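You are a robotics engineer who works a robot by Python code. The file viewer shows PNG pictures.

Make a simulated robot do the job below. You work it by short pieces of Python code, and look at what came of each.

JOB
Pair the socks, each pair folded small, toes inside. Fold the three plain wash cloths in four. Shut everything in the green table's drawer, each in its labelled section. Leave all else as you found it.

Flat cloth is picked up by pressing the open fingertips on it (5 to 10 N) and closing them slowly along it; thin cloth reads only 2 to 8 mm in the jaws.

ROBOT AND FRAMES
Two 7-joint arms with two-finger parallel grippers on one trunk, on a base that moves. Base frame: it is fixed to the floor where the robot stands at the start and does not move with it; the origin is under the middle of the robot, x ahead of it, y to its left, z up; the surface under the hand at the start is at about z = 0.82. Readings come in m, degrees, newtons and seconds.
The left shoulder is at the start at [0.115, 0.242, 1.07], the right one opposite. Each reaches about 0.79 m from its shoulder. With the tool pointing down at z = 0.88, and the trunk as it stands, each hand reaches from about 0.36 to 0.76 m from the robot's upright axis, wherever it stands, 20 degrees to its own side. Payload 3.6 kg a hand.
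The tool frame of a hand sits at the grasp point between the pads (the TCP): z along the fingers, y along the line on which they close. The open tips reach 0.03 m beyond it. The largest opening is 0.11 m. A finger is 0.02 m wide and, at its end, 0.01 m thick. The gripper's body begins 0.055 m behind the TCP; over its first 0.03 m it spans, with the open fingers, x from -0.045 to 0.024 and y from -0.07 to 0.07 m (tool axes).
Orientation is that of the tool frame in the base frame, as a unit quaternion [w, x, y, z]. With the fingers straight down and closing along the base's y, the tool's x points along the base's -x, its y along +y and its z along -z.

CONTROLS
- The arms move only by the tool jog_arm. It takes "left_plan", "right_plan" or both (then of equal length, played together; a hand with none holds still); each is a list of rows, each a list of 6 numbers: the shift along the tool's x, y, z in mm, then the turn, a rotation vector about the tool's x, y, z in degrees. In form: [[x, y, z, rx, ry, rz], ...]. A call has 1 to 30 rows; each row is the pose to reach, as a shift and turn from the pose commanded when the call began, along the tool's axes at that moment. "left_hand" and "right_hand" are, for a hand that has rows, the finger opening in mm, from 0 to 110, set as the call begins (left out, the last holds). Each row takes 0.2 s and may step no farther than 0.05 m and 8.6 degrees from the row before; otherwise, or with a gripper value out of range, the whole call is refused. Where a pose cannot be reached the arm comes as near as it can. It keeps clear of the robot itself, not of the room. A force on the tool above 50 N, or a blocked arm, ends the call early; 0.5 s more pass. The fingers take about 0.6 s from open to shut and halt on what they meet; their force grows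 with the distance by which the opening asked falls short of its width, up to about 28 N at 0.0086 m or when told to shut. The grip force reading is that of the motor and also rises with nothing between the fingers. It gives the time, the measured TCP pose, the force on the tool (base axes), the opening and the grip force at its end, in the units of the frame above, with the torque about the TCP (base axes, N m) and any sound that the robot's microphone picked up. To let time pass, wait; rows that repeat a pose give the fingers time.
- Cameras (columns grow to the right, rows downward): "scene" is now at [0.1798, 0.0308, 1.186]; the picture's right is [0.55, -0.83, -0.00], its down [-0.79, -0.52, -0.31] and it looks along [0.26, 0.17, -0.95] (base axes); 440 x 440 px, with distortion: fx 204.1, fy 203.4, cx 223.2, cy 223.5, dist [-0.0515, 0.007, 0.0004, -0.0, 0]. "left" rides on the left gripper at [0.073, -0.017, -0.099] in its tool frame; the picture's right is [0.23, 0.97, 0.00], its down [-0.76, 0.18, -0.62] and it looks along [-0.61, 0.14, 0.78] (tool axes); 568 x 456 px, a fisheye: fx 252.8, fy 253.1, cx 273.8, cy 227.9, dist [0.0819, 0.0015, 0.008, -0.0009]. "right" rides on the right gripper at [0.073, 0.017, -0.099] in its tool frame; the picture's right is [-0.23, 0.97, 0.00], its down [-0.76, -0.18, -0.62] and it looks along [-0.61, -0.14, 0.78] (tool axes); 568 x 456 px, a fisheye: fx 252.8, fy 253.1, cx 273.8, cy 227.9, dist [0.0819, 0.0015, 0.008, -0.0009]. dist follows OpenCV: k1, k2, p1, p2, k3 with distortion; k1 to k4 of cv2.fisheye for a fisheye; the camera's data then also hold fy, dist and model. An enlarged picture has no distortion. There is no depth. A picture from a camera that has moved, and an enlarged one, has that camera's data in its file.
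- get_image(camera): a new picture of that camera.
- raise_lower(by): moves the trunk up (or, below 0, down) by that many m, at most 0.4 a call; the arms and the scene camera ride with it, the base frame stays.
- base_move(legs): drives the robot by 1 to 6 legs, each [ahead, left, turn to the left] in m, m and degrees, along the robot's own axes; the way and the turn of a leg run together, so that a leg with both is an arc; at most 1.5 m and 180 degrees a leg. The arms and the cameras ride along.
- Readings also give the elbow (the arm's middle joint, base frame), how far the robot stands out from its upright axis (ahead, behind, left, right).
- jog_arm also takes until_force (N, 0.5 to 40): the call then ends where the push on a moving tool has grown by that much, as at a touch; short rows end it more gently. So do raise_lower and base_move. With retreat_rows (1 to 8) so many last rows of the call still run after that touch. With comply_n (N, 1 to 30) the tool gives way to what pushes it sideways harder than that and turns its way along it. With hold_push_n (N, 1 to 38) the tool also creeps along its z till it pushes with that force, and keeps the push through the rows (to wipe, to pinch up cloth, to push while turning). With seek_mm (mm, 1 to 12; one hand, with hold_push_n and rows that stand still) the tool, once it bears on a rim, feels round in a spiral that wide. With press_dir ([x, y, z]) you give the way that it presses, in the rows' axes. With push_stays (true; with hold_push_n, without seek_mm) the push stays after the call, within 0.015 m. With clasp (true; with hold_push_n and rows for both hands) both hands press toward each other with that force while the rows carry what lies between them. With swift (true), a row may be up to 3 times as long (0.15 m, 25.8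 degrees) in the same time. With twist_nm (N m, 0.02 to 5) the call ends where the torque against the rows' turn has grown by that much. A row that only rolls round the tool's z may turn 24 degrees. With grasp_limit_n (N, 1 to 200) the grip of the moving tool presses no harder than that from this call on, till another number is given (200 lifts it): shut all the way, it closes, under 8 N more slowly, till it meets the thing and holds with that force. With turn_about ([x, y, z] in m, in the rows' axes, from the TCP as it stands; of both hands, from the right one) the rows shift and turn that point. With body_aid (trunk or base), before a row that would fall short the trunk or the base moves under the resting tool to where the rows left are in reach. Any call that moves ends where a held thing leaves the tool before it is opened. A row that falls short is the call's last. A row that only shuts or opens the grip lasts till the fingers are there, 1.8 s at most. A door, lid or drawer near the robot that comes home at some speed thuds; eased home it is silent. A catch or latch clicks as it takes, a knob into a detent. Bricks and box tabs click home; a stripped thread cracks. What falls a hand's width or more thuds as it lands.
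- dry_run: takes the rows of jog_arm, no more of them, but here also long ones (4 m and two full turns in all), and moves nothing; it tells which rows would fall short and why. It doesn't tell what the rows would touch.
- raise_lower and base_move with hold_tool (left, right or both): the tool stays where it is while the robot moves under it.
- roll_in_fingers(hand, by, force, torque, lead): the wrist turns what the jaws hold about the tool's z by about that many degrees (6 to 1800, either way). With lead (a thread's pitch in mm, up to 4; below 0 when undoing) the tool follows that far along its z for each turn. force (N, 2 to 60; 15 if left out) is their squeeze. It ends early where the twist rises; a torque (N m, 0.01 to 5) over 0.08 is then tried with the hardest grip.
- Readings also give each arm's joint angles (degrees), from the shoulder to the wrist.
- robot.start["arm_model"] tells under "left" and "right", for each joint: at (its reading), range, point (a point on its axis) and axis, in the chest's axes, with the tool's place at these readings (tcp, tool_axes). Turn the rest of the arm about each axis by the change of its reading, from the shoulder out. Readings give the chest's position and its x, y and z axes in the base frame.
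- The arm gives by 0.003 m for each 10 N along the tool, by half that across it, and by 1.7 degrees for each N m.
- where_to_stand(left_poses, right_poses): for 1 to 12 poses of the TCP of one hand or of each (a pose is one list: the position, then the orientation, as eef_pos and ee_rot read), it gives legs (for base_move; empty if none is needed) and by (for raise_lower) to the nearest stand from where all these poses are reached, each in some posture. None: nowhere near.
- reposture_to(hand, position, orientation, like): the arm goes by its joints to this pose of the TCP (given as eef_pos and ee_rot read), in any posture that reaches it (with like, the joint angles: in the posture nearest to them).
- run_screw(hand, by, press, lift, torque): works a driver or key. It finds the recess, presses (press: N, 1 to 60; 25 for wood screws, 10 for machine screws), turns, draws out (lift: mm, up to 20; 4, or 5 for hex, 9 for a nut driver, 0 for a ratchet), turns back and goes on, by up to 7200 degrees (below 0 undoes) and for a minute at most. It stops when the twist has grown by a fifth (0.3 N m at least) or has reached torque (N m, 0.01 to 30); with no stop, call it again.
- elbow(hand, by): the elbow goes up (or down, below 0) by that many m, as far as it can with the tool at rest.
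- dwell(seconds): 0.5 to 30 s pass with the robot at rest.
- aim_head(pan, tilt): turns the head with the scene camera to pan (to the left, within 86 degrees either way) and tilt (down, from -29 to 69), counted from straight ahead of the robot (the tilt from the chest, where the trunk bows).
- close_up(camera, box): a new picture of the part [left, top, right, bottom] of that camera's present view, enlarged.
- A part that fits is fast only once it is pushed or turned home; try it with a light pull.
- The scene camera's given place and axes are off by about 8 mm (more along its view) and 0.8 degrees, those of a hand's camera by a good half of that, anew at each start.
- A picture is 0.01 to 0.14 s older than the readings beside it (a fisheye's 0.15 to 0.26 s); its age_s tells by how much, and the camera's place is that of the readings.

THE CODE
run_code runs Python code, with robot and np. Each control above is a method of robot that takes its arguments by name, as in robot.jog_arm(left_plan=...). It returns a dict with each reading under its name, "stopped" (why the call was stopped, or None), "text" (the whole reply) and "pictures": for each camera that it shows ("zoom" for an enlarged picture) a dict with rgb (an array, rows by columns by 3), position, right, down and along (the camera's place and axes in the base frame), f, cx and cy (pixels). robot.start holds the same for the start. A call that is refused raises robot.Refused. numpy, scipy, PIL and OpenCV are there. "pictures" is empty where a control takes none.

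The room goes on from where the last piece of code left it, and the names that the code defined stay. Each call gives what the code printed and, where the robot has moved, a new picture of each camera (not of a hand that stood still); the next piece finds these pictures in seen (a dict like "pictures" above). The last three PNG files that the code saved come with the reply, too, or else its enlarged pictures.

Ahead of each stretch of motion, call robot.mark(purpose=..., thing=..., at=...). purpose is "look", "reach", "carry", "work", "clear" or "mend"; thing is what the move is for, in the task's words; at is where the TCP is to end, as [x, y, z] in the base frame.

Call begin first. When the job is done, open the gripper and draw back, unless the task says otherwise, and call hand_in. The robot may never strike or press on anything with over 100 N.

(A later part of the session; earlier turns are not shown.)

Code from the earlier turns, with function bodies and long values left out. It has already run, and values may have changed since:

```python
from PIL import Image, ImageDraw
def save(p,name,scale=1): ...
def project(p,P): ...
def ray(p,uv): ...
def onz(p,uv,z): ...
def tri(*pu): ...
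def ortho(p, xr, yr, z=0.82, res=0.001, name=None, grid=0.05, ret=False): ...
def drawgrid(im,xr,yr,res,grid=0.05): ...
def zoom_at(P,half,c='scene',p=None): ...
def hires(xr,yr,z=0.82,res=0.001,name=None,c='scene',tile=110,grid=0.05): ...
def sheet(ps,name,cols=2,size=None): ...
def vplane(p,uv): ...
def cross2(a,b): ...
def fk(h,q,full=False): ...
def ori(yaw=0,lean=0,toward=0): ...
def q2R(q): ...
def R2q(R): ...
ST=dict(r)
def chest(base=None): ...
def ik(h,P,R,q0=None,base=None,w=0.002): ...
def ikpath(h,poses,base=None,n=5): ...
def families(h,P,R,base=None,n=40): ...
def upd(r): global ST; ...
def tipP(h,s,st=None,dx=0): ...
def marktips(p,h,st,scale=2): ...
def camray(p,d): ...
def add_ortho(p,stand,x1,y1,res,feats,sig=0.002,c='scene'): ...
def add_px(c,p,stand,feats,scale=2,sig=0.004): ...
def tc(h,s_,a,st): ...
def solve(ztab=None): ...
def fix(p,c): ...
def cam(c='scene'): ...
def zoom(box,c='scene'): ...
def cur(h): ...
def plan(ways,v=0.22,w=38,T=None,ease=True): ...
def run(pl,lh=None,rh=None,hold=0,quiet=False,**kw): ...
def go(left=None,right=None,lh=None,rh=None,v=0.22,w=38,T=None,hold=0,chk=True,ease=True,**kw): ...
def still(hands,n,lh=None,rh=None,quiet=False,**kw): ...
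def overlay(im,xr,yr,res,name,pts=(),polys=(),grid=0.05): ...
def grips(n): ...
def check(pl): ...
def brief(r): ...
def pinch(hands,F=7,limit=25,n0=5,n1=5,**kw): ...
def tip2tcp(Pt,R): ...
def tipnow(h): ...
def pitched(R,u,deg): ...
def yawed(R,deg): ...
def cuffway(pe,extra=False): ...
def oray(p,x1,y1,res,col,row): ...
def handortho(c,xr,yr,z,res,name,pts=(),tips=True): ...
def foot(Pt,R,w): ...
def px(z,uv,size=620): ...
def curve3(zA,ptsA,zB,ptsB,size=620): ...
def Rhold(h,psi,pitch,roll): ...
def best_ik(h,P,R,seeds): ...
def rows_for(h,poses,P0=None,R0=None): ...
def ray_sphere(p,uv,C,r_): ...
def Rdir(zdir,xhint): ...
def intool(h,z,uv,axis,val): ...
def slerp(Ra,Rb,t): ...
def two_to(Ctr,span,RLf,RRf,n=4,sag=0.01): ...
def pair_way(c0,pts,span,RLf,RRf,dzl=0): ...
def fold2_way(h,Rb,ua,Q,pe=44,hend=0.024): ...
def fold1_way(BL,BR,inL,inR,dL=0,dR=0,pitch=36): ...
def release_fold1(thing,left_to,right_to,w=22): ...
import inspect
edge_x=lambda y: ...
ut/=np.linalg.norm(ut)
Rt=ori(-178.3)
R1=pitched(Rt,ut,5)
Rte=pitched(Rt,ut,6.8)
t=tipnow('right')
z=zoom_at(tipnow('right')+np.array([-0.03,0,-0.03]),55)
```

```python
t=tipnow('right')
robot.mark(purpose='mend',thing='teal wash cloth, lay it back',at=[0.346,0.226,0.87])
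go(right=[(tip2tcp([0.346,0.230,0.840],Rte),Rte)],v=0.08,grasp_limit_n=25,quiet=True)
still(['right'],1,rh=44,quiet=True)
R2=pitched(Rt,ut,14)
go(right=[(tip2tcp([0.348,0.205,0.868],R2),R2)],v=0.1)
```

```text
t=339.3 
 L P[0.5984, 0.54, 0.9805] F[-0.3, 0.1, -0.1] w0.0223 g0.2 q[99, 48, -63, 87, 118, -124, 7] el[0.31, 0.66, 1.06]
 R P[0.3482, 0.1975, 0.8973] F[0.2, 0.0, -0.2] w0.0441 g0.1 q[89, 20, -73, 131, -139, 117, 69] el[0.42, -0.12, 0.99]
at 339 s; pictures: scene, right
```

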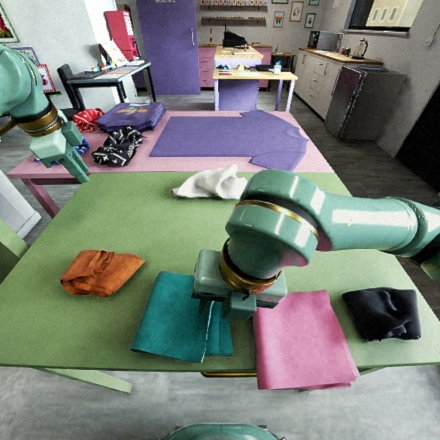

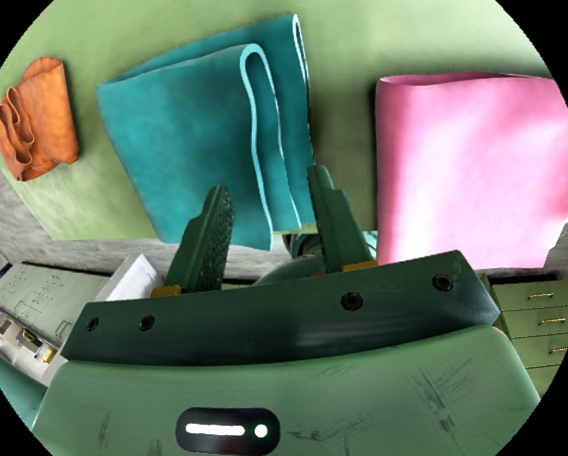

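```python
xr,yr=(0.25,0.47),(0.11,0.42)
im=hires(xr,yr,0.827,0.0003,c='right',tile=150)
overlay(im,xr,yr,0.0003,'a.png',pts=[tipnow('right')[:2]],grid=0.02)
im=hires(xr,yr,0.827,0.0003,tile=80)
overlay(im,xr,yr,0.0003,'b.png',pts=[tipnow('right')[:2]],grid=0.02)
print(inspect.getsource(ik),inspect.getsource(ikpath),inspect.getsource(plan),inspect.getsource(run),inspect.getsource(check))
```

```text
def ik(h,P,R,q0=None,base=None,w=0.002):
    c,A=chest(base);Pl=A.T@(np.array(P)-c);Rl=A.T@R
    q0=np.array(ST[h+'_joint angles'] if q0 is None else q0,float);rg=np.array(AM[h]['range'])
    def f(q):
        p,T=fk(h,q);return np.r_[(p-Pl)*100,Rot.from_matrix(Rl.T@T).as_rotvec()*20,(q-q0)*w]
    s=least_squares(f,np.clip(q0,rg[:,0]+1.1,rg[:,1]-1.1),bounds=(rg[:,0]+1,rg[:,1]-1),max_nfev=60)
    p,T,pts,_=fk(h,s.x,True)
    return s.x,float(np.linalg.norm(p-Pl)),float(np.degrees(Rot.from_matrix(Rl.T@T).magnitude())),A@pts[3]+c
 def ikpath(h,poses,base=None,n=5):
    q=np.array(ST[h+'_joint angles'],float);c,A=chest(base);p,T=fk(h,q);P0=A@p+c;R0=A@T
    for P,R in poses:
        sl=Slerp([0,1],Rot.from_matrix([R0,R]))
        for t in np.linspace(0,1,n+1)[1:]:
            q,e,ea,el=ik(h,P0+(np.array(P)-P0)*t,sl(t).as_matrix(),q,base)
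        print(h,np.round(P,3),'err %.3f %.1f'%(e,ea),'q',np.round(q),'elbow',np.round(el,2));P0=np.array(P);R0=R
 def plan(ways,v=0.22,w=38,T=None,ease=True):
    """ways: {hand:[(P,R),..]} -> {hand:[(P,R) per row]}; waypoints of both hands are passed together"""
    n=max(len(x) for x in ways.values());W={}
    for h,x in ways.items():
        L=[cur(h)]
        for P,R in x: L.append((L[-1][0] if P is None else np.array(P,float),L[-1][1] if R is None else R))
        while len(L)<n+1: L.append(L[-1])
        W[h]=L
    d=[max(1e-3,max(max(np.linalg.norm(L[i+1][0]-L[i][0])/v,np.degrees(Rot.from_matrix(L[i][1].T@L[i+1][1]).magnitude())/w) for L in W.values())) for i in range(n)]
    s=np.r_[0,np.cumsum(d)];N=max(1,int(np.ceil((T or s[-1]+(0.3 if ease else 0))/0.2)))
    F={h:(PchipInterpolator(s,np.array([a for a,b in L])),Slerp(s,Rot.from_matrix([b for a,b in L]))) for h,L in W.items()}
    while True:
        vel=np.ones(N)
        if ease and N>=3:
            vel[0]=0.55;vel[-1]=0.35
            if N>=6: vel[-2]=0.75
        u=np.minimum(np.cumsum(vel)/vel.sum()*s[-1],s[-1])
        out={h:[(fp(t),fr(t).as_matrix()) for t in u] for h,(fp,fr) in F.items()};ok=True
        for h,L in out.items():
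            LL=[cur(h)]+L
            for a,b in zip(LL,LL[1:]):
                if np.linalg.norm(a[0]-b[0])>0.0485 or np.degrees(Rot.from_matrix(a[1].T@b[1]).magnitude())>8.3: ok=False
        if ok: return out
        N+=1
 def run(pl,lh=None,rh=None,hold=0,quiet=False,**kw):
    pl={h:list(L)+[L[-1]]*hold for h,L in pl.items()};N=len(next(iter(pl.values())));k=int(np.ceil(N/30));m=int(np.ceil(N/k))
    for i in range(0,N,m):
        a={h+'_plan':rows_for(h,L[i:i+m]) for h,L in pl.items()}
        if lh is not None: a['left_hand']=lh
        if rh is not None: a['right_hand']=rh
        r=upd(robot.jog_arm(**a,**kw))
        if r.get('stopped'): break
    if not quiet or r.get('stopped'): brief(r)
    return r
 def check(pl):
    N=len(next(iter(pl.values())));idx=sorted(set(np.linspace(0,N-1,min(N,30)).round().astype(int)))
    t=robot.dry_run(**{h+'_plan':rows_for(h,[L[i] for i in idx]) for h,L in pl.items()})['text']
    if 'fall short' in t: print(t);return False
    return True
at 339 s; pictures: a.png, b.png
```

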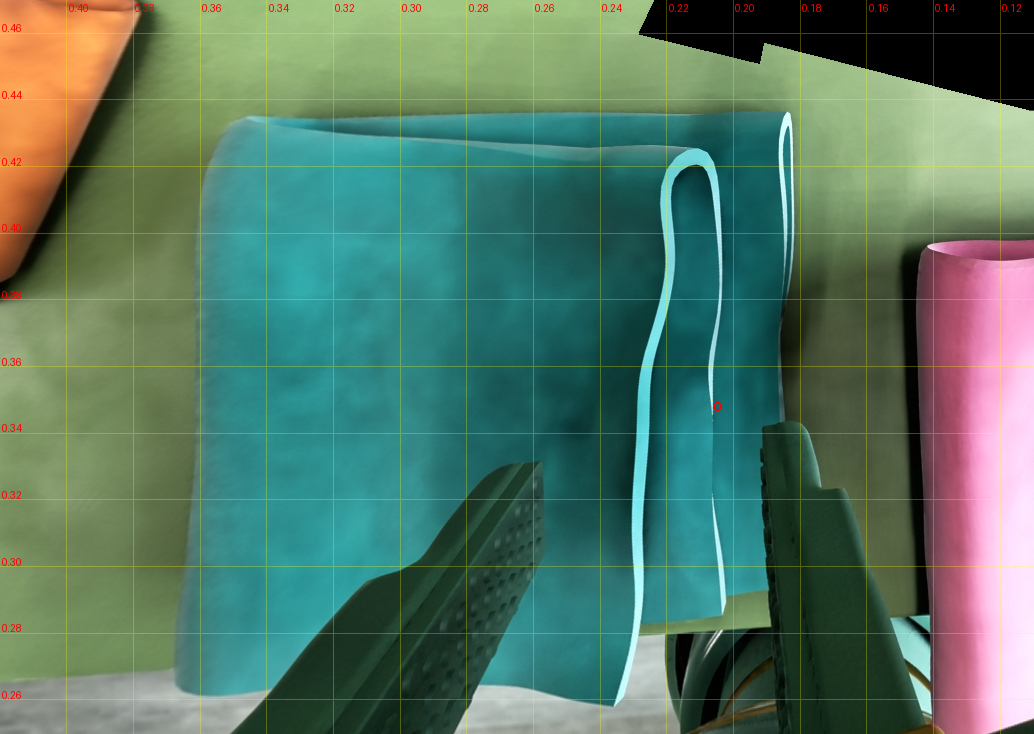

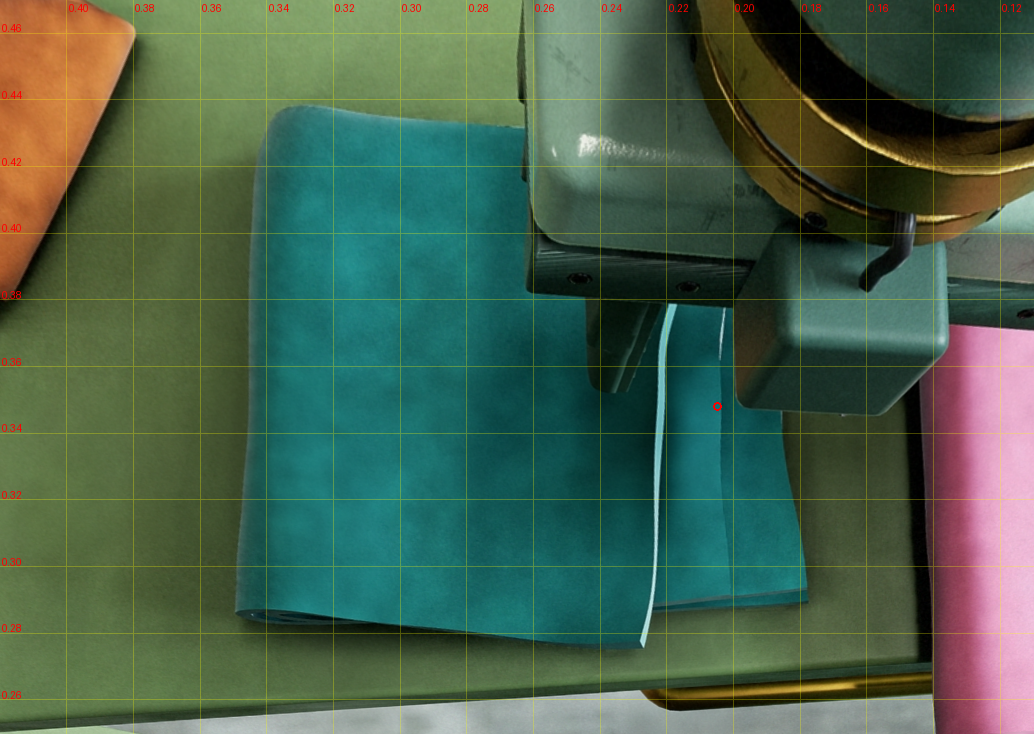

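```python
RLs=pitched(ori(-89),np.array([0,1.]),10);RRs=pitched(Rt,ut,4)
wl=[([0.47,0.43,0.95],Rhold('left',-82,6,0)),(tip2tcp([0.36,0.368,0.865],RLs),RLs),(tip2tcp([0.358,0.364,0.8225],RLs),RLs)]
wr=[(tip2tcp([0.35,0.18,0.866],R2),R2),(tip2tcp([0.355,0.168,0.85],RRs),RRs),(tip2tcp([0.355,0.168,0.8195],RRs),RRs)]
ikpath('left',wl);ikpath('right',wr)
print(check(plan({'left':wl,'right':wr})))
```

```text
left [0.47 0.43 0.95] err 0.000 0.0 q [ 103.   51.  -74.  117.  134. -126.   28.] elbow [0.3  0.67 1.07]
left [0.36  0.373 0.895] err 0.000 0.0 q [  90.   54.  -70.  139.  128. -112.   27.] elbow [0.28 0.68 1.02]
left [0.358 0.369 0.852] err 0.000 0.0 q [  82.   54.  -71.  139.  117. -109.   25.] elbow [0.27 0.68 1.  ]
right [0.35  0.173 0.895] err 0.000 0.0 q [  88.   25.  -72.  134. -138.  117.   67.] elbow [ 0.41 -0.14  0.99]
right [0.355 0.166 0.88 ] err 0.000 0.0 q [  93.   22.  -79.  129. -138.  122.   66.] elbow [ 0.42 -0.12  1.01]
right [0.355 0.166 0.849] err 0.000 0.0 q [  90.   22.  -82.  129. -142.  119.   66.] elbow [ 0.42 -0.13  0.99]
True
at 339 s; pictures: scene
```

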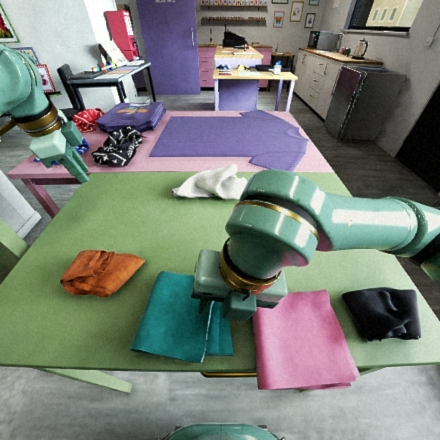

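```python
robot.mark(purpose='mend',thing='teal wash cloth, square the layers',at=list(wl[-1][0]))
go(left=wl,right=wr,lh=72,rh=0,v=0.17)
z=zoom([130,30,430,330],'right');Image.fromarray(z['rgb'].astype(np.uint8)).save('b.png')
```

```text
t=342.3 
 L P[0.3586, 0.3689, 0.8519] F[-0.4, 0.3, -0.1] w0.0718 g0.0 q[81, 54, -71, 139, 117, -109, 24] el[0.27, 0.68, 0.99]
 R P[0.3543, 0.1658, 0.8501] F[0.0, 0.1, 1.5] w0.0000 g0.0 q[90, 22, -82, 129, -143, 120, 66] el[0.42, -0.12, 0.99]
at 342 s; pictures: scene, right, left, b.png
```

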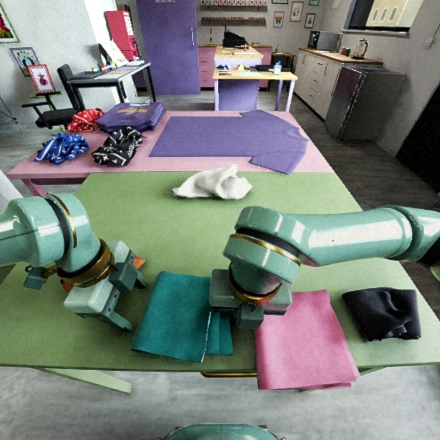

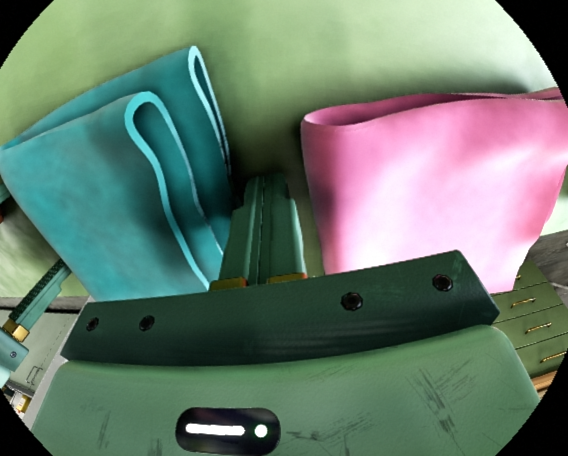

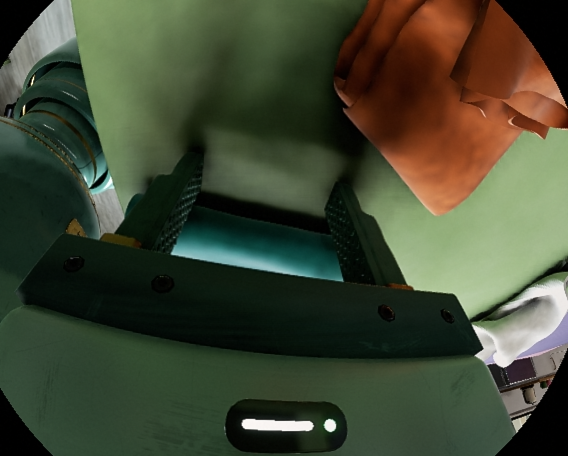

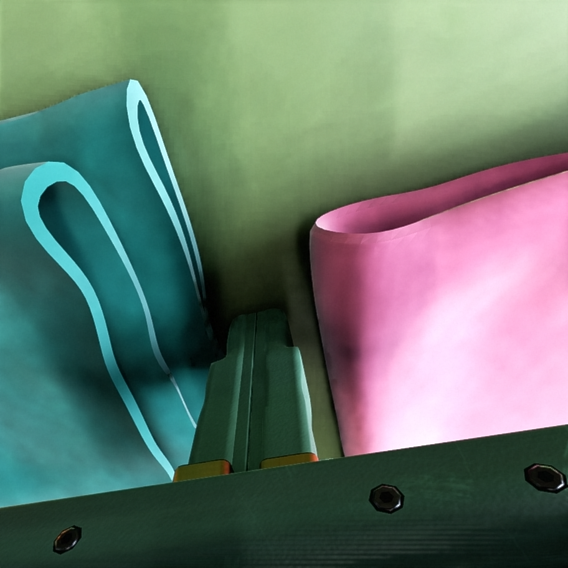

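```python
go(left=[(tip2tcp([0.358,0.350,0.8215],RLs),RLs),(tip2tcp([0.358,0.334,0.833],RLs),RLs)],v=0.03)
z=zoom([30,30,330,330],'right');Image.fromarray(z['rgb'].astype(np.uint8)).save('b.png')
z=zoom_at([0.33,0.26,0.83],70);Image.fromarray(z['rgb'].astype(np.uint8)).resize((880,880)).save('c.png')
```

```text
t=344.2 
 L P[0.3577, 0.3388, 0.8622] F[-0.6, 0.8, -0.1] w0.0718 g0.0 q[85, 47, -73, 138, 119, -112, 33] el[0.3, 0.65, 0.99]
 R P[0.3544, 0.1659, 0.8501] F[0.0, -0.6, 1.2] w0.0000 g0.2 q[90, 22, -82, 130, -143, 120, 66] el[0.42, -0.12, 0.99]
at 344 s; pictures: scene, left, b.png, c.png
```

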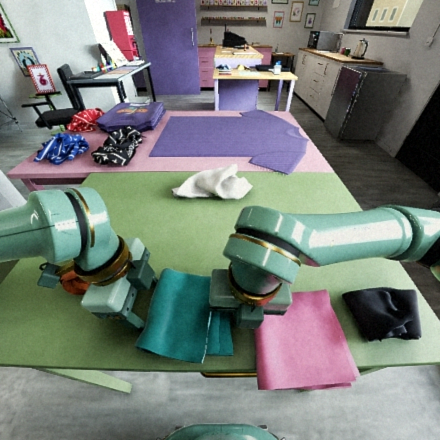

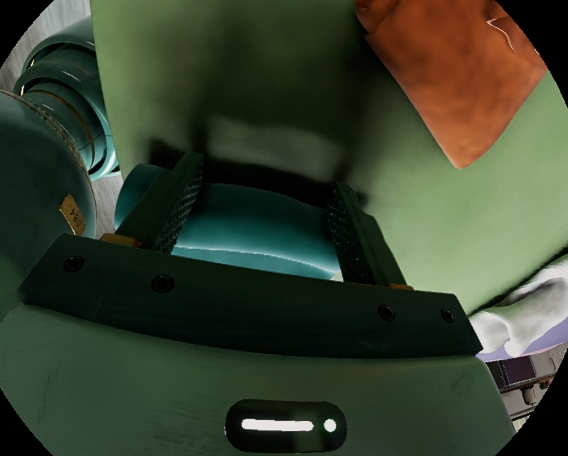

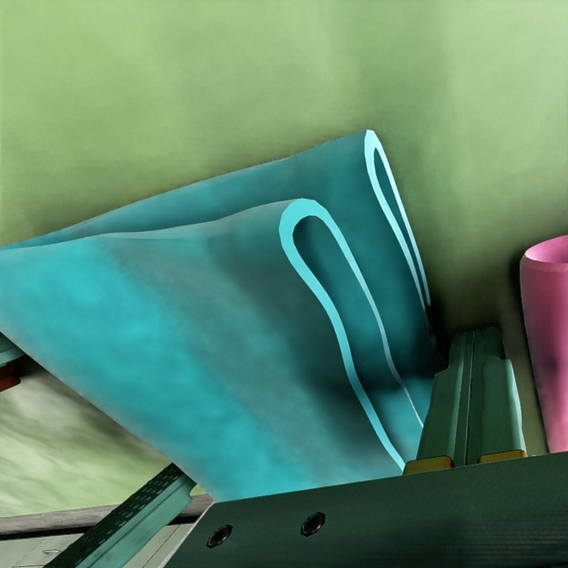

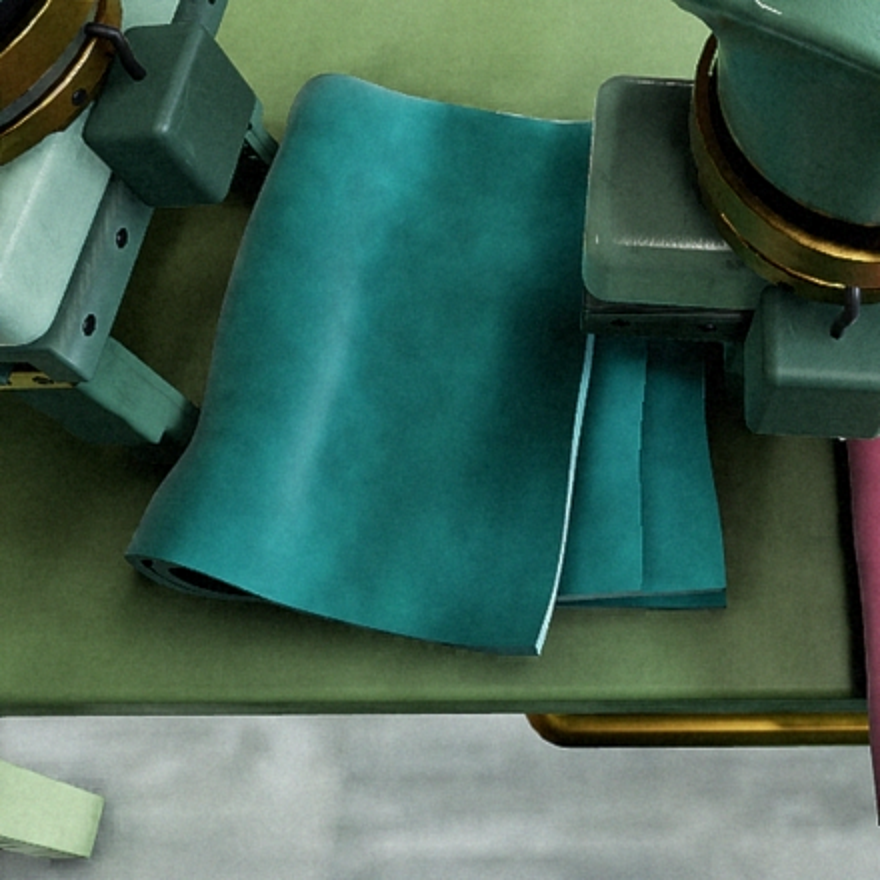

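```python
go(left=[(tip2tcp([0.358,0.316,0.838],RLs),RLs)],v=0.03)
z=zoom([30,30,330,330],'right');Image.fromarray(z['rgb'].astype(np.uint8)).save('b.png')
z=zoom_at([0.33,0.26,0.83],70);Image.fromarray(z['rgb'].astype(np.uint8)).resize((880,880)).save('c.png')
```

```text
t=345.6 
 L P[0.3585, 0.3207, 0.8681] F[-0.9, 0.9, -0.2] w0.0718 g0.2 q[87, 43, -74, 137, 120, -112, 36] el[0.32, 0.63, 1.0]
 R P[0.3544, 0.1658, 0.8501] F[-0.3, 0.4, 1.1] w0.0000 g0.0 q[90, 22, -82, 130, -143, 120, 66] el[0.42, -0.12, 0.99]
at 346 s; pictures: scene, left, b.png, c.png
```

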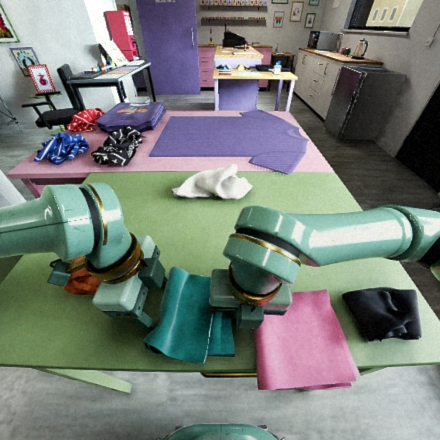

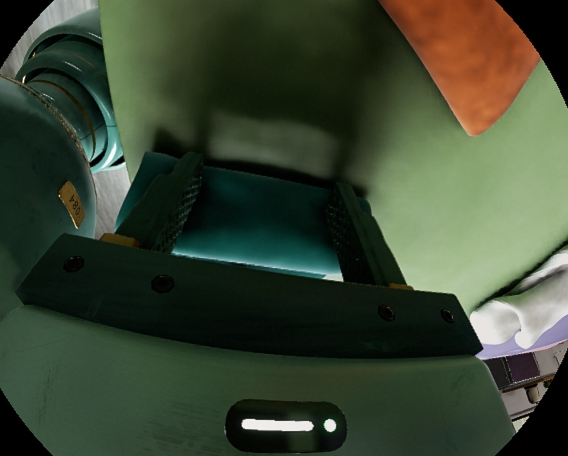

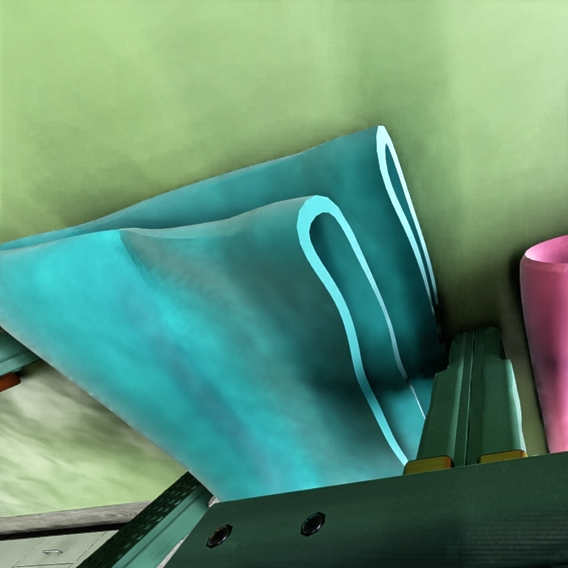

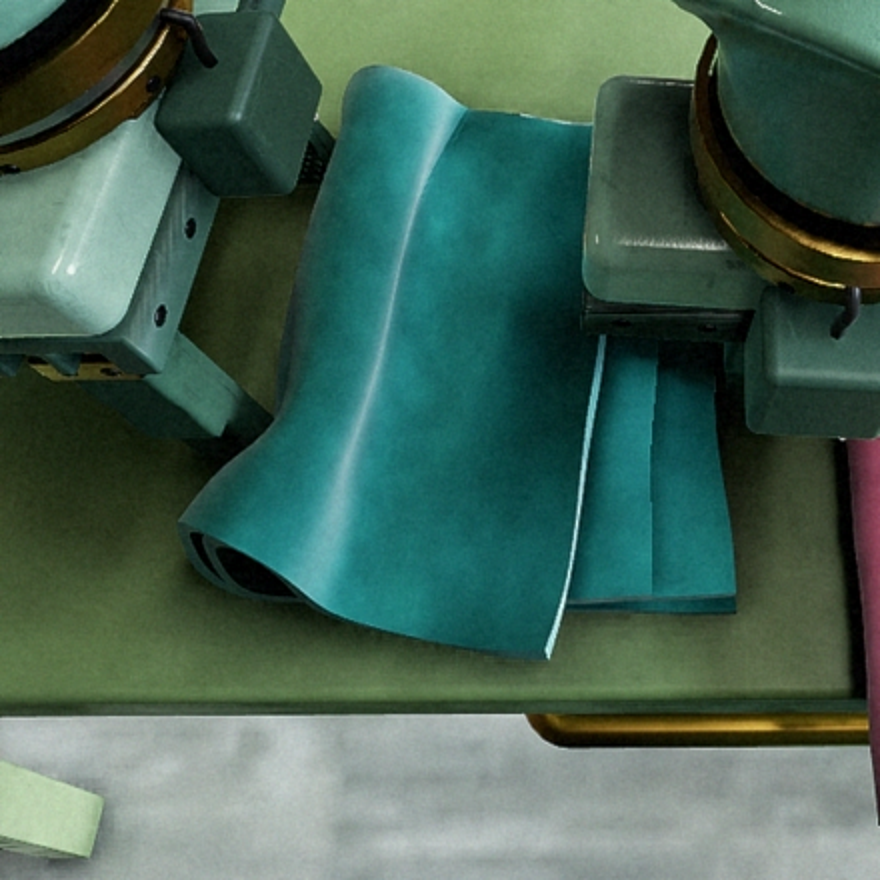

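```python
uy=np.array([0,1.]);RL0=ori(-179)
RW1=pitched(RL0,uy,22)
wl=[(tip2tcp([0.358,0.36,0.84],RLs),RLs),(tip2tcp([0.362,0.36,0.885],pitched(ori(-112),uy,12)),pitched(ori(-112),uy,12)),(tip2tcp([0.36,0.34,0.885],pitched(ori(-165),uy,19)),pitched(ori(-165),uy,19)),(tip2tcp([0.357,0.33,0.866],RW1),RW1)]
wr=[(tip2tcp([0.355,0.165,0.86],RRs),RRs),([0.42,0.10,0.95],ori(-165)),([0.60,0.02,0.98],ori(-135,10,20)),([0.66,0.03,0.98],ori(-120,14,30))]
ikpath('left',wl);ikpath('right',wr)
robot.mark(purpose='mend',thing='teal wash cloth, spine',at=list(wl[-1][0]))
go(left=wl,right=wr,lh=60,rh=36,v=0.2,w=42)
```

```text
left [0.358 0.365 0.87 ] err 0.000 0.0 q [  85.   53.  -70.  139.  122. -112.   28.] elbow [0.28 0.67 1.  ]
left [0.362 0.366 0.914] err 0.000 0.0 q [  88.   52.  -64.  138.  133. -116.    7.] elbow [0.28 0.67 1.02]
left [0.36  0.35  0.913] err 0.000 0.0 q [  74.   49.  -49.  139.  132. -119.  -45.] elbow [0.28 0.66 0.97]
left [0.357 0.341 0.894] err 0.000 0.0 q [  65.   47.  -45.  140.  127. -119.  -61.] elbow [0.27 0.65 0.94]
right [0.355 0.163 0.89 ] err 0.000 0.0 q [  94.   22.  -77.  130. -137.  123.   65.] elbow [ 0.42 -0.12  1.02]
right [0.42 0.1  0.95] err 0.000 0.0 q [ 107.   33.  -77.  122. -126.  126.   34.] elbow [ 0.41 -0.18  1.08]
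right [0.6  0.02 0.98] err 0.000 0.0 q [ 115.   39.  -86.   92. -125.  112.  -25.] elbow [ 0.39 -0.21  1.11]
right [0.66 0.03 0.98] err 0.000 0.0 q [ 114.   33.  -86.   76. -122.  105.  -46.] elbow [ 0.41 -0.18  1.11]
t=348.9 
 L P[0.3563, 0.3416, 0.8933] F[-0.5, -0.3, -0.4] w0.0598 g0.1 q[65, 47, -45, 140, 127, -119, -61] el[0.27, 0.66, 0.94]
 R P[0.6607, 0.0306, 0.9784] F[0.4, 0.1, -0.1] w0.0359 g0.0 q[115, 33, -88, 76, -121, 104, -46] el[0.41, -0.18, 1.12]
at 349 s; pictures: scene, right, left
```

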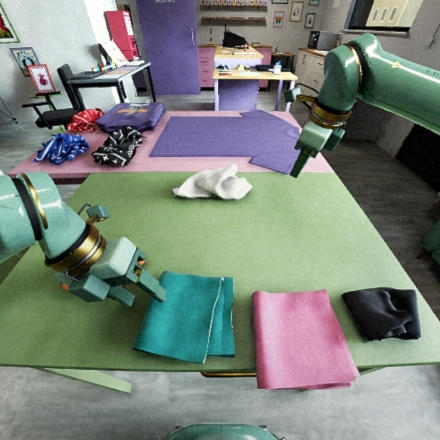

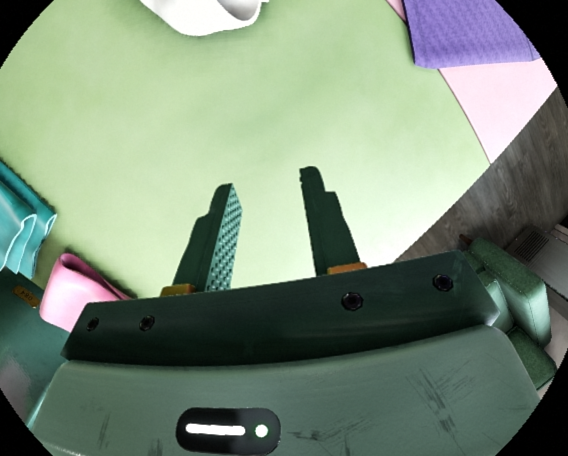

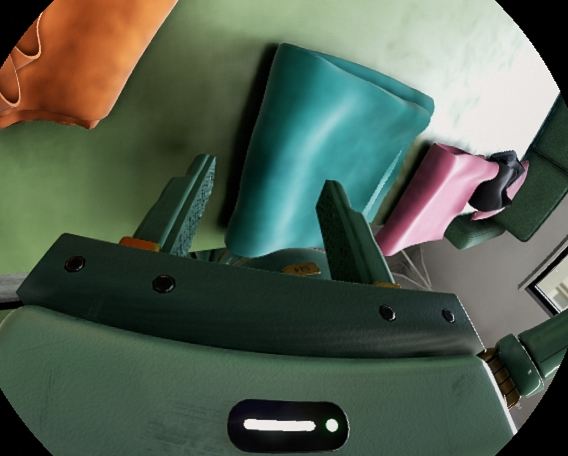

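```python
xr,yr=(0.25,0.47),(0.11,0.42)
im=hires(xr,yr,0.829,0.0003,c='left',tile=150)
overlay(im,xr,yr,0.0003,'a.png',pts=[tipnow('left')[:2]],grid=0.02)
im=hires(xr,yr,0.829,0.0003,tile=80)
overlay(im,xr,yr,0.0003,'b.png',pts=[tipnow('left')[:2]],grid=0.02)
```

```text
at 349 s; pictures: a.png, b.png
```

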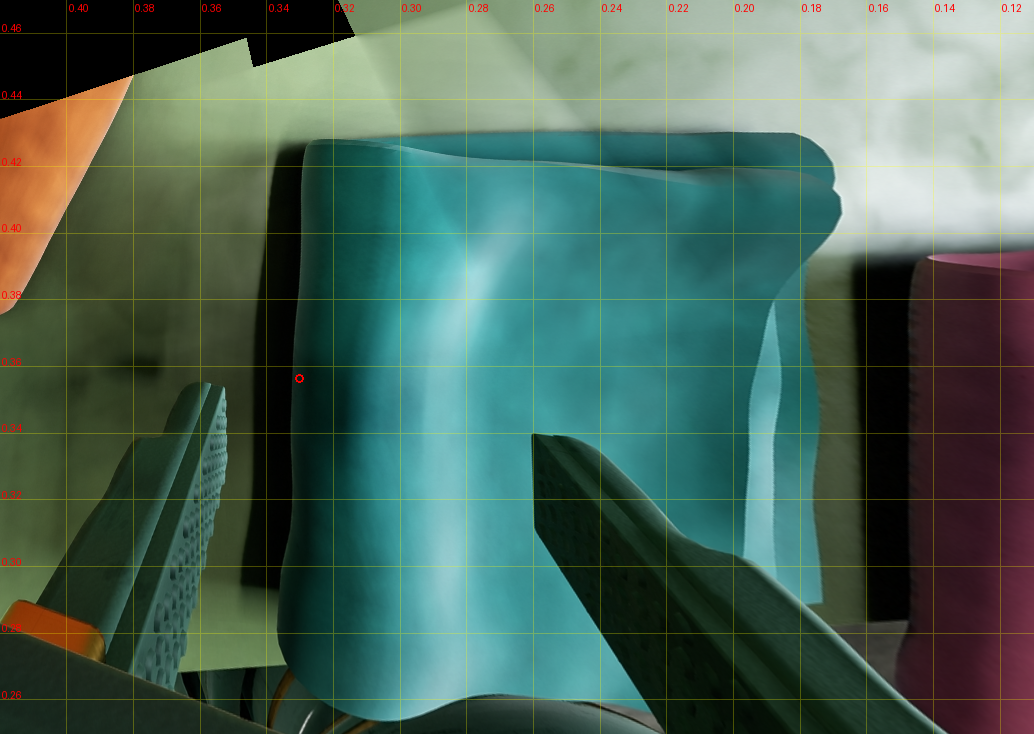

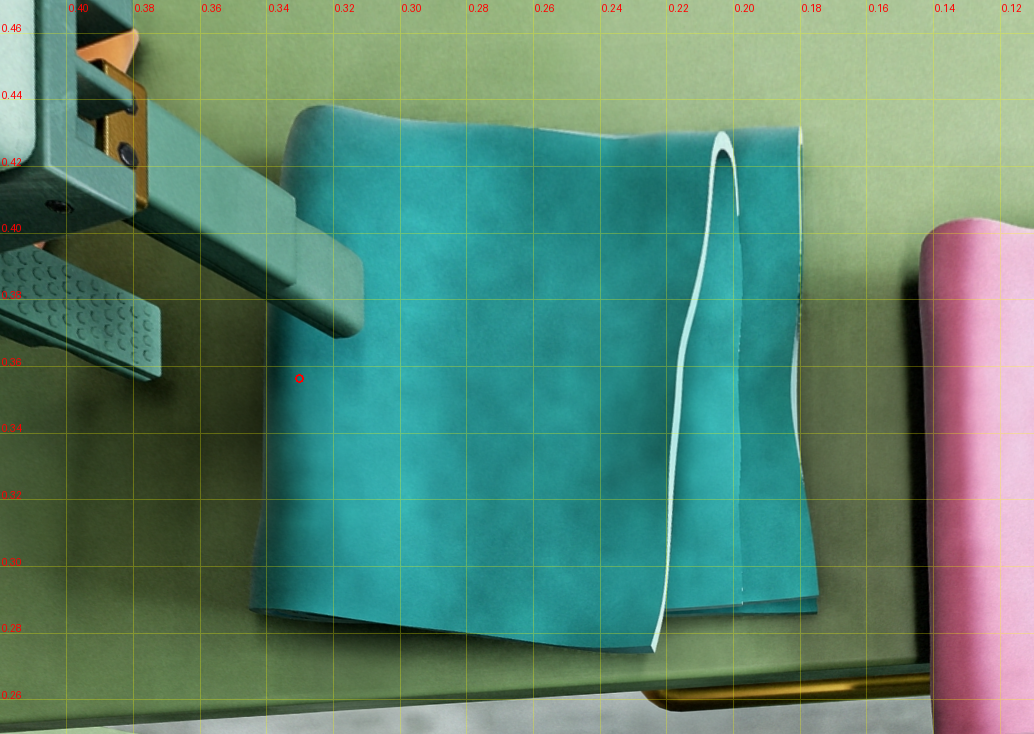

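```python
RW3=pitched(RL0,uy,7);RW4=pitched(RL0,uy,2)
robot.mark(purpose='mend',thing='teal wash cloth, pinch the spine',at=[0.357,0.29,0.868])
go(left=[(tip2tcp([0.357,0.319,0.8345],RW1),RW1),(tip2tcp([0.357,0.308,0.834],pitched(RL0,uy,19)),pitched(RL0,uy,19)),(tip2tcp([0.357,0.290,0.8365],RW3),RW3)],v=0.05,w=14,quiet=True)
go(left=[(tip2tcp([0.357,0.291,0.839],RW4),RW4)],lh=0,hold=3,grasp_limit_n=25)
z=zoom([150,40,430,320],'left');Image.fromarray(z['rgb'].astype(np.uint8)).save('b.png')
z=zoom_at([0.33,0.26,0.83],70);Image.fromarray(z['rgb'].astype(np.uint8)).resize((880,880)).save('c.png')
```

```text
t=353.0 
 L P[0.3572, 0.2924, 0.8692] F[-0.2, 0.6, 1.3] w0.0124 g24.2 q[86, 30, -73, 133, 130, -132, -36] el[0.36, 0.58, 0.98]
 R P[0.6606, 0.031, 0.9783] F[0.2, 0.2, -0.2] w0.0359 g0.1 q[114, 33, -88, 76, -121, 103, -45] el[0.41, -0.18, 1.12]
at 353 s; pictures: scene, left, b.png, c.png
```

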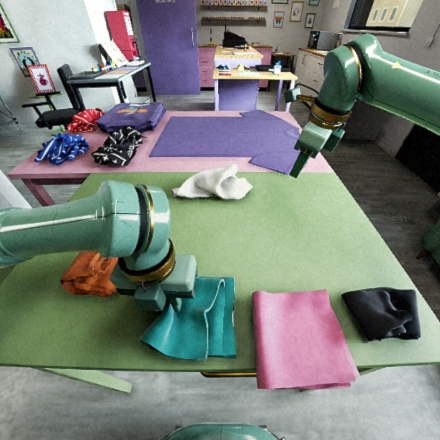

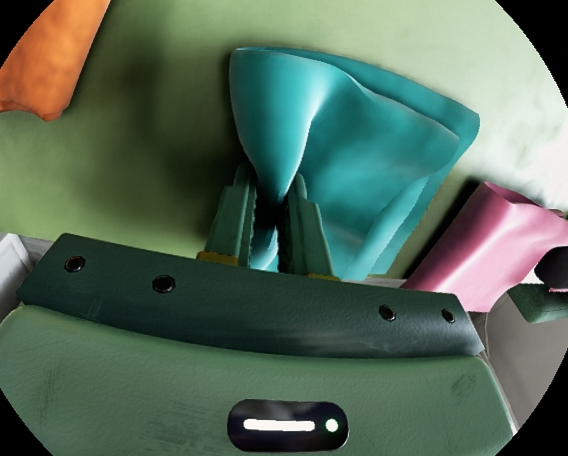

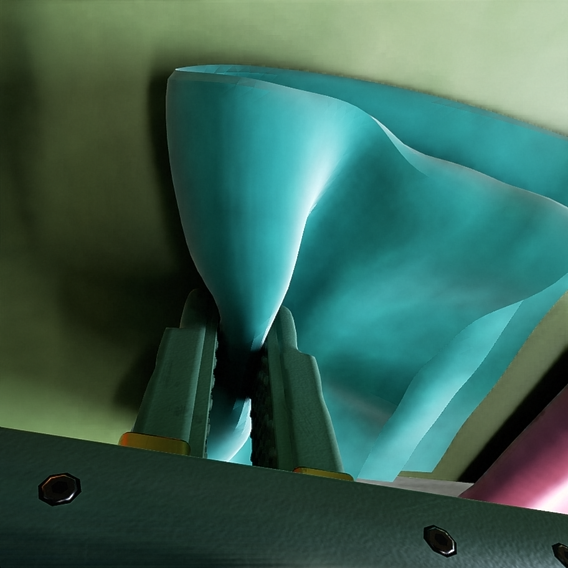

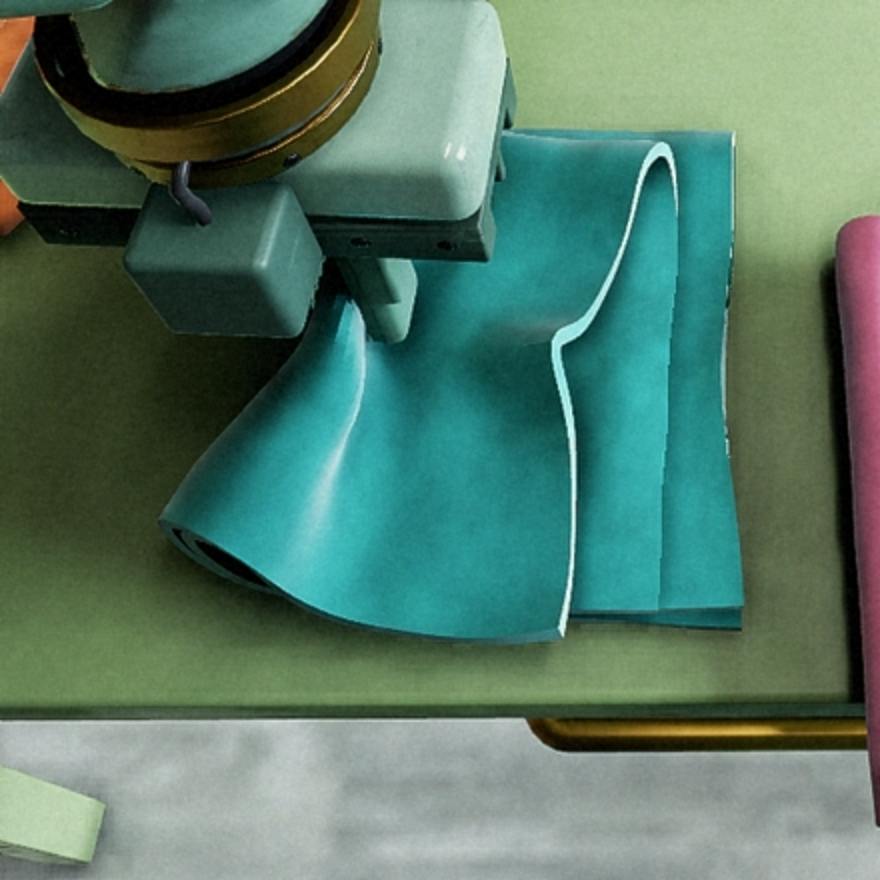

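```python
Ra=pitched(RL0,uy,18);Rb=pitched(RL0,uy,42)
robot.mark(purpose='mend',thing='teal wash cloth, lay the flap even',at=[0.358,0.28,0.92])
go(left=[(tip2tcp([0.358,0.284,0.865],Ra),Ra),(tip2tcp([0.360,0.262,0.897],Rb),Rb)],v=0.07,w=25)
```

```text
t=355.5 
 L P[0.362, 0.2817, 0.9204] F[-0.4, 0.5, -1.2] w0.0115 g22.6 q[54, 37, -33, 139, 120, -109, -68] el[0.26, 0.61, 0.88]
 R P[0.6609, 0.0298, 0.9778] F[0.1, 0.5, -0.2] w0.0359 g0.0 q[114, 33, -88, 76, -121, 103, -45] el[0.41, -0.18, 1.12]
 the left forearm leant on something, up to 33 N | hardest press of base, trunk or arm so far: 32 N
at 355 s; hardest press of base, trunk or arm so far: 32 N; pictures: scene, left
```

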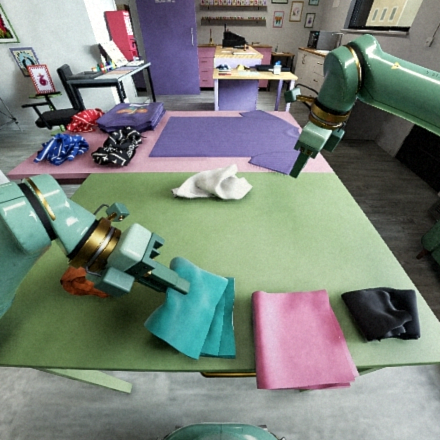

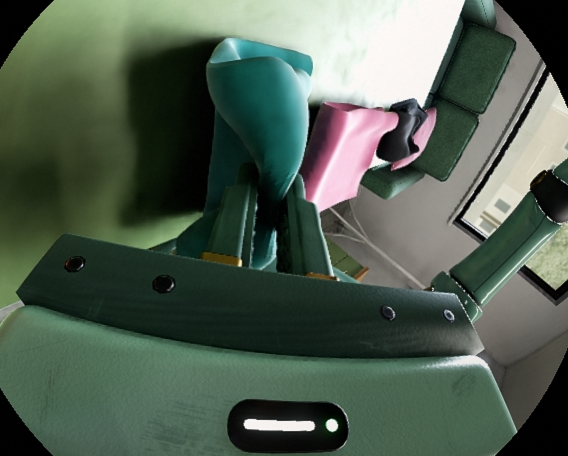

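```python
z=zoom([130,40,470,380],'left');Image.fromarray(z['rgb'].astype(np.uint8)).save('b.png')
z=zoom_at([0.33,0.24,0.85],70);Image.fromarray(z['rgb'].astype(np.uint8)).resize((880,880)).save('c.png')
z=zoom([0,200,150,350],'right');Image.fromarray(z['rgb'].astype(np.uint8)).save('a.png')
```

```text
at 355 s; hardest press of base, trunk or arm so far: 32 N; pictures: b.png, c.png, a.png
```

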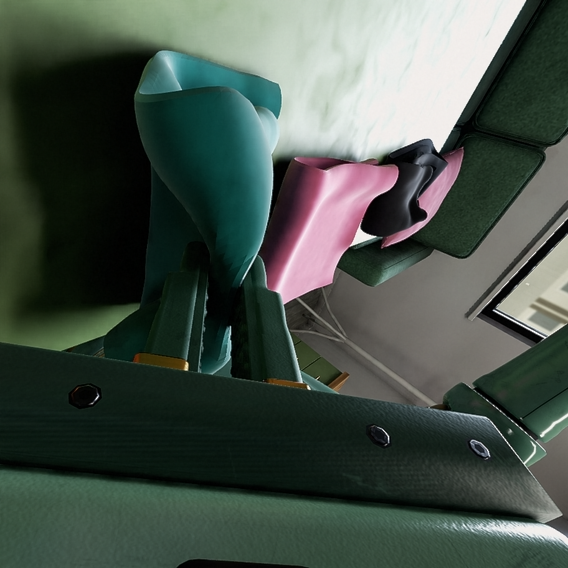

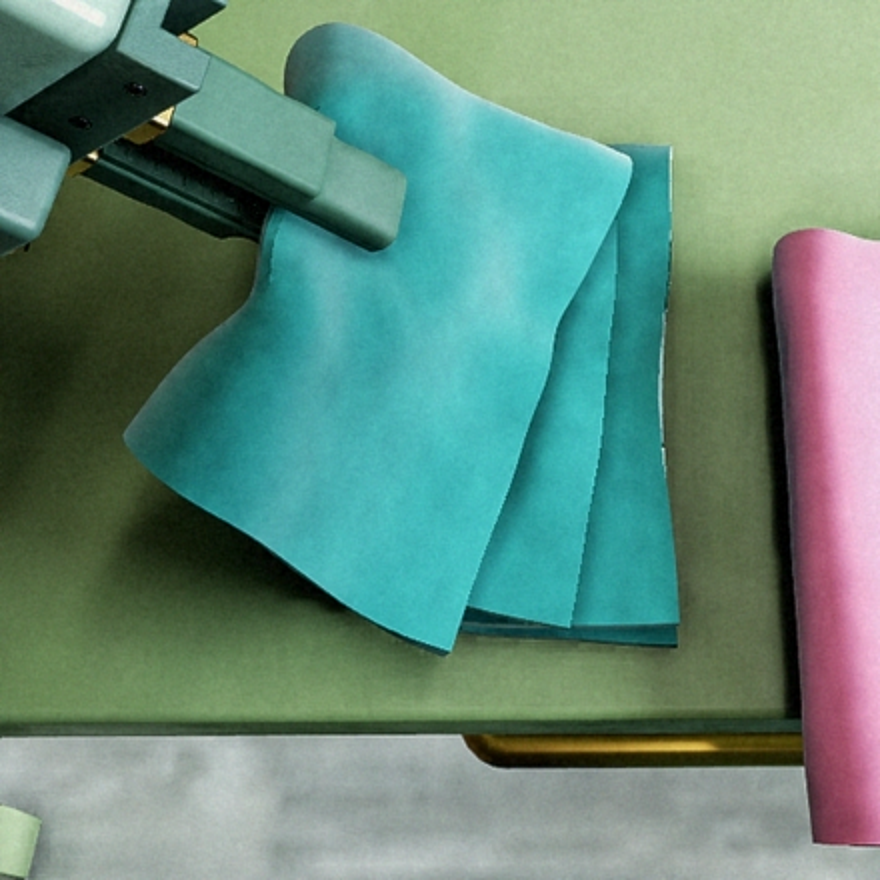

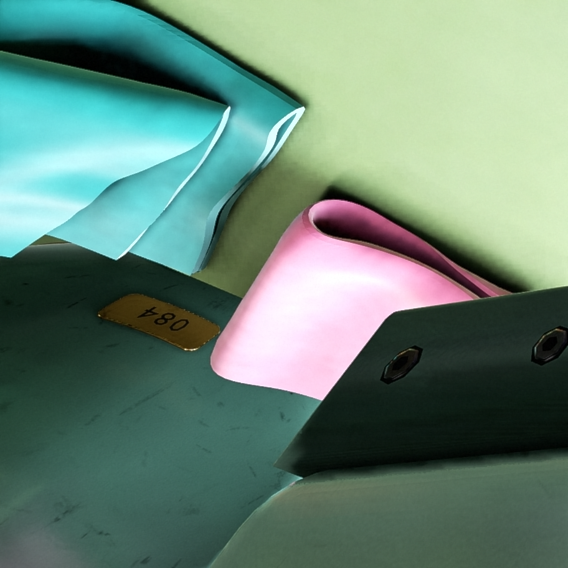

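```python
robot.mark(purpose='mend',thing='left elbow, off the table',at=list(cur('left')[0]))
r=upd(robot.elbow(hand='left',by=0.12));brief(r);print(r['text'][:600])
```

```text
t=356.8 
 L P[0.3602, 0.282, 0.9196] F[-0.4, 0.4, -0.6] w0.0115 g21.8 q[81, 54, -65, 139, 114, -73, -82] el[0.27, 0.68, 1.0]
 R P[0.6607, 0.0313, 0.9785] F[0.2, 0.1, -0.1] w0.0359 g0.1 q[115, 33, -88, 76, -121, 104, -45] el[0.41, -0.18, 1.12]
 the left forearm leant on something, up to 38 N | hardest press of base, trunk or arm so far: 38 N
time_s: 356.8
left_eef_pos: [0.3602, 0.282, 0.9196]
left_ee_rot: [0.36, 0.933, 0.007, -0.001]
left_force: [-0.4, 0.4, -0.6]
left_torque: [0.0, -0.06, 0.02]
left_width: 0.0115
left_grip_force: 21.8
left_joint angles: [81.3, 54.1, -65.4, 139.2, 113.6, -73.2, -82.1]
left_elbow: [0.271, 0.678, 0.9968]
right_eef_pos: [0.6607, 0.0313, 0.9785]
right_ee_rot: [0.002, 0.859, 0.497, 0.121]
right_force: [0.2, 0.1, -0.1]
right_torque: [-0.03, 0.03, 0.02]
right_width: 0.0359
right_grip_force: 0.1
right_joint angles: [114.8, 32.8, -87.7, 76.1, -120.9, 103.6, -45.2]
right_elbow: [0.4059, -0.181, 1.116]
the le
at 357 s; hardest press of base, trunk or arm so far: 38 N; pictures: scene
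```

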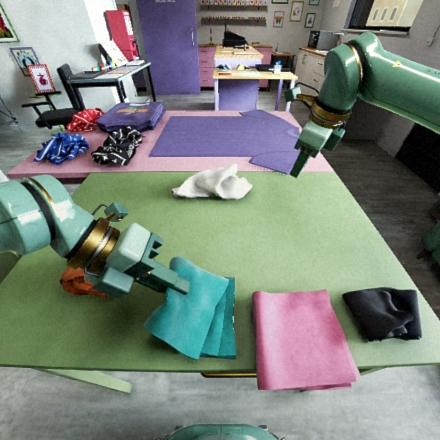

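```python
def elbow_min(pl):
    out={}
    for h,L in pl.items():
        q=np.array(ST[h+'_joint angles'],float);E=[]
        for P,R in L[::2]+[L[-1]]:
            q,e,ea,el=ik(h,P,R,q);E.append(el)
        E=np.array(E);out[h]=E
    return out
ELMIN=0.935
def go(left=None,right=None,lh=None,rh=None,v=0.22,w=38,T=None,hold=0,chk=True,ease=True,**kw):
    pl=plan({h:x for h,x in(('left',left),('right',right)) if x},v,w,T,ease)
    if chk and not check(pl): raise RuntimeError('out of reach')
    if chk:
        for h,E in elbow_min(pl).items():
            if E[:,2].min()<ELMIN: raise RuntimeError('%s elbow would sink to %s'%(h,np.round(E[E[:,2].argmin()],3)))
    return run(pl,lh,rh,hold,**kw)
zs=zoom_at([0.33,0.24,0.85],70);Image.fromarray(zs['rgb'].astype(np.uint8)).resize((880,880)).save('c.png')
zr=zoom([0,160,150,310],'right');Image.fromarray(zr['rgb'].astype(np.uint8)).save('a.png')
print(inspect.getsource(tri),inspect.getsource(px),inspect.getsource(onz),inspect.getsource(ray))
```

```text
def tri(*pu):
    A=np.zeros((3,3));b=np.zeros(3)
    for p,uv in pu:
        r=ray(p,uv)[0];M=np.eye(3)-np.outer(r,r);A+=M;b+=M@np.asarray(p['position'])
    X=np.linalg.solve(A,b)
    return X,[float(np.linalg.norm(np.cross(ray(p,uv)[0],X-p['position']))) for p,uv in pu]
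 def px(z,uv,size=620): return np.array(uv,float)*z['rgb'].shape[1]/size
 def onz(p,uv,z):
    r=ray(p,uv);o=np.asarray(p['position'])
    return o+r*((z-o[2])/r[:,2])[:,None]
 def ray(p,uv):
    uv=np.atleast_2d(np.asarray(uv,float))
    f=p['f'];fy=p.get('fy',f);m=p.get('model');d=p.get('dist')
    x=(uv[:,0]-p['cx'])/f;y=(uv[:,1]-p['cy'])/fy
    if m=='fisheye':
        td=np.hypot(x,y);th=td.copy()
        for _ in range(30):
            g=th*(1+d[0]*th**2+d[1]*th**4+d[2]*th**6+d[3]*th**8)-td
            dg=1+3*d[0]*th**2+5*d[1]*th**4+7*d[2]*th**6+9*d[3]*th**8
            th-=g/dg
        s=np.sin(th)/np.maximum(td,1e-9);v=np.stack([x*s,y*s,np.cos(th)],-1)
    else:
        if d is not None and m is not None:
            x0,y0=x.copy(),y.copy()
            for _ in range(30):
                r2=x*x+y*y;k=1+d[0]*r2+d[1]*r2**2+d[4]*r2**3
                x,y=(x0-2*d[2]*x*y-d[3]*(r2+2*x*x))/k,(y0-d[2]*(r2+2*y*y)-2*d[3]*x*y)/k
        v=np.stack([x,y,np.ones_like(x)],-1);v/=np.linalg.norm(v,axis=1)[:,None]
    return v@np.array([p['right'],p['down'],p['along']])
at 357 s; hardest press of base, trunk or arm so far: 38 N; pictures: c.png, a.png
```

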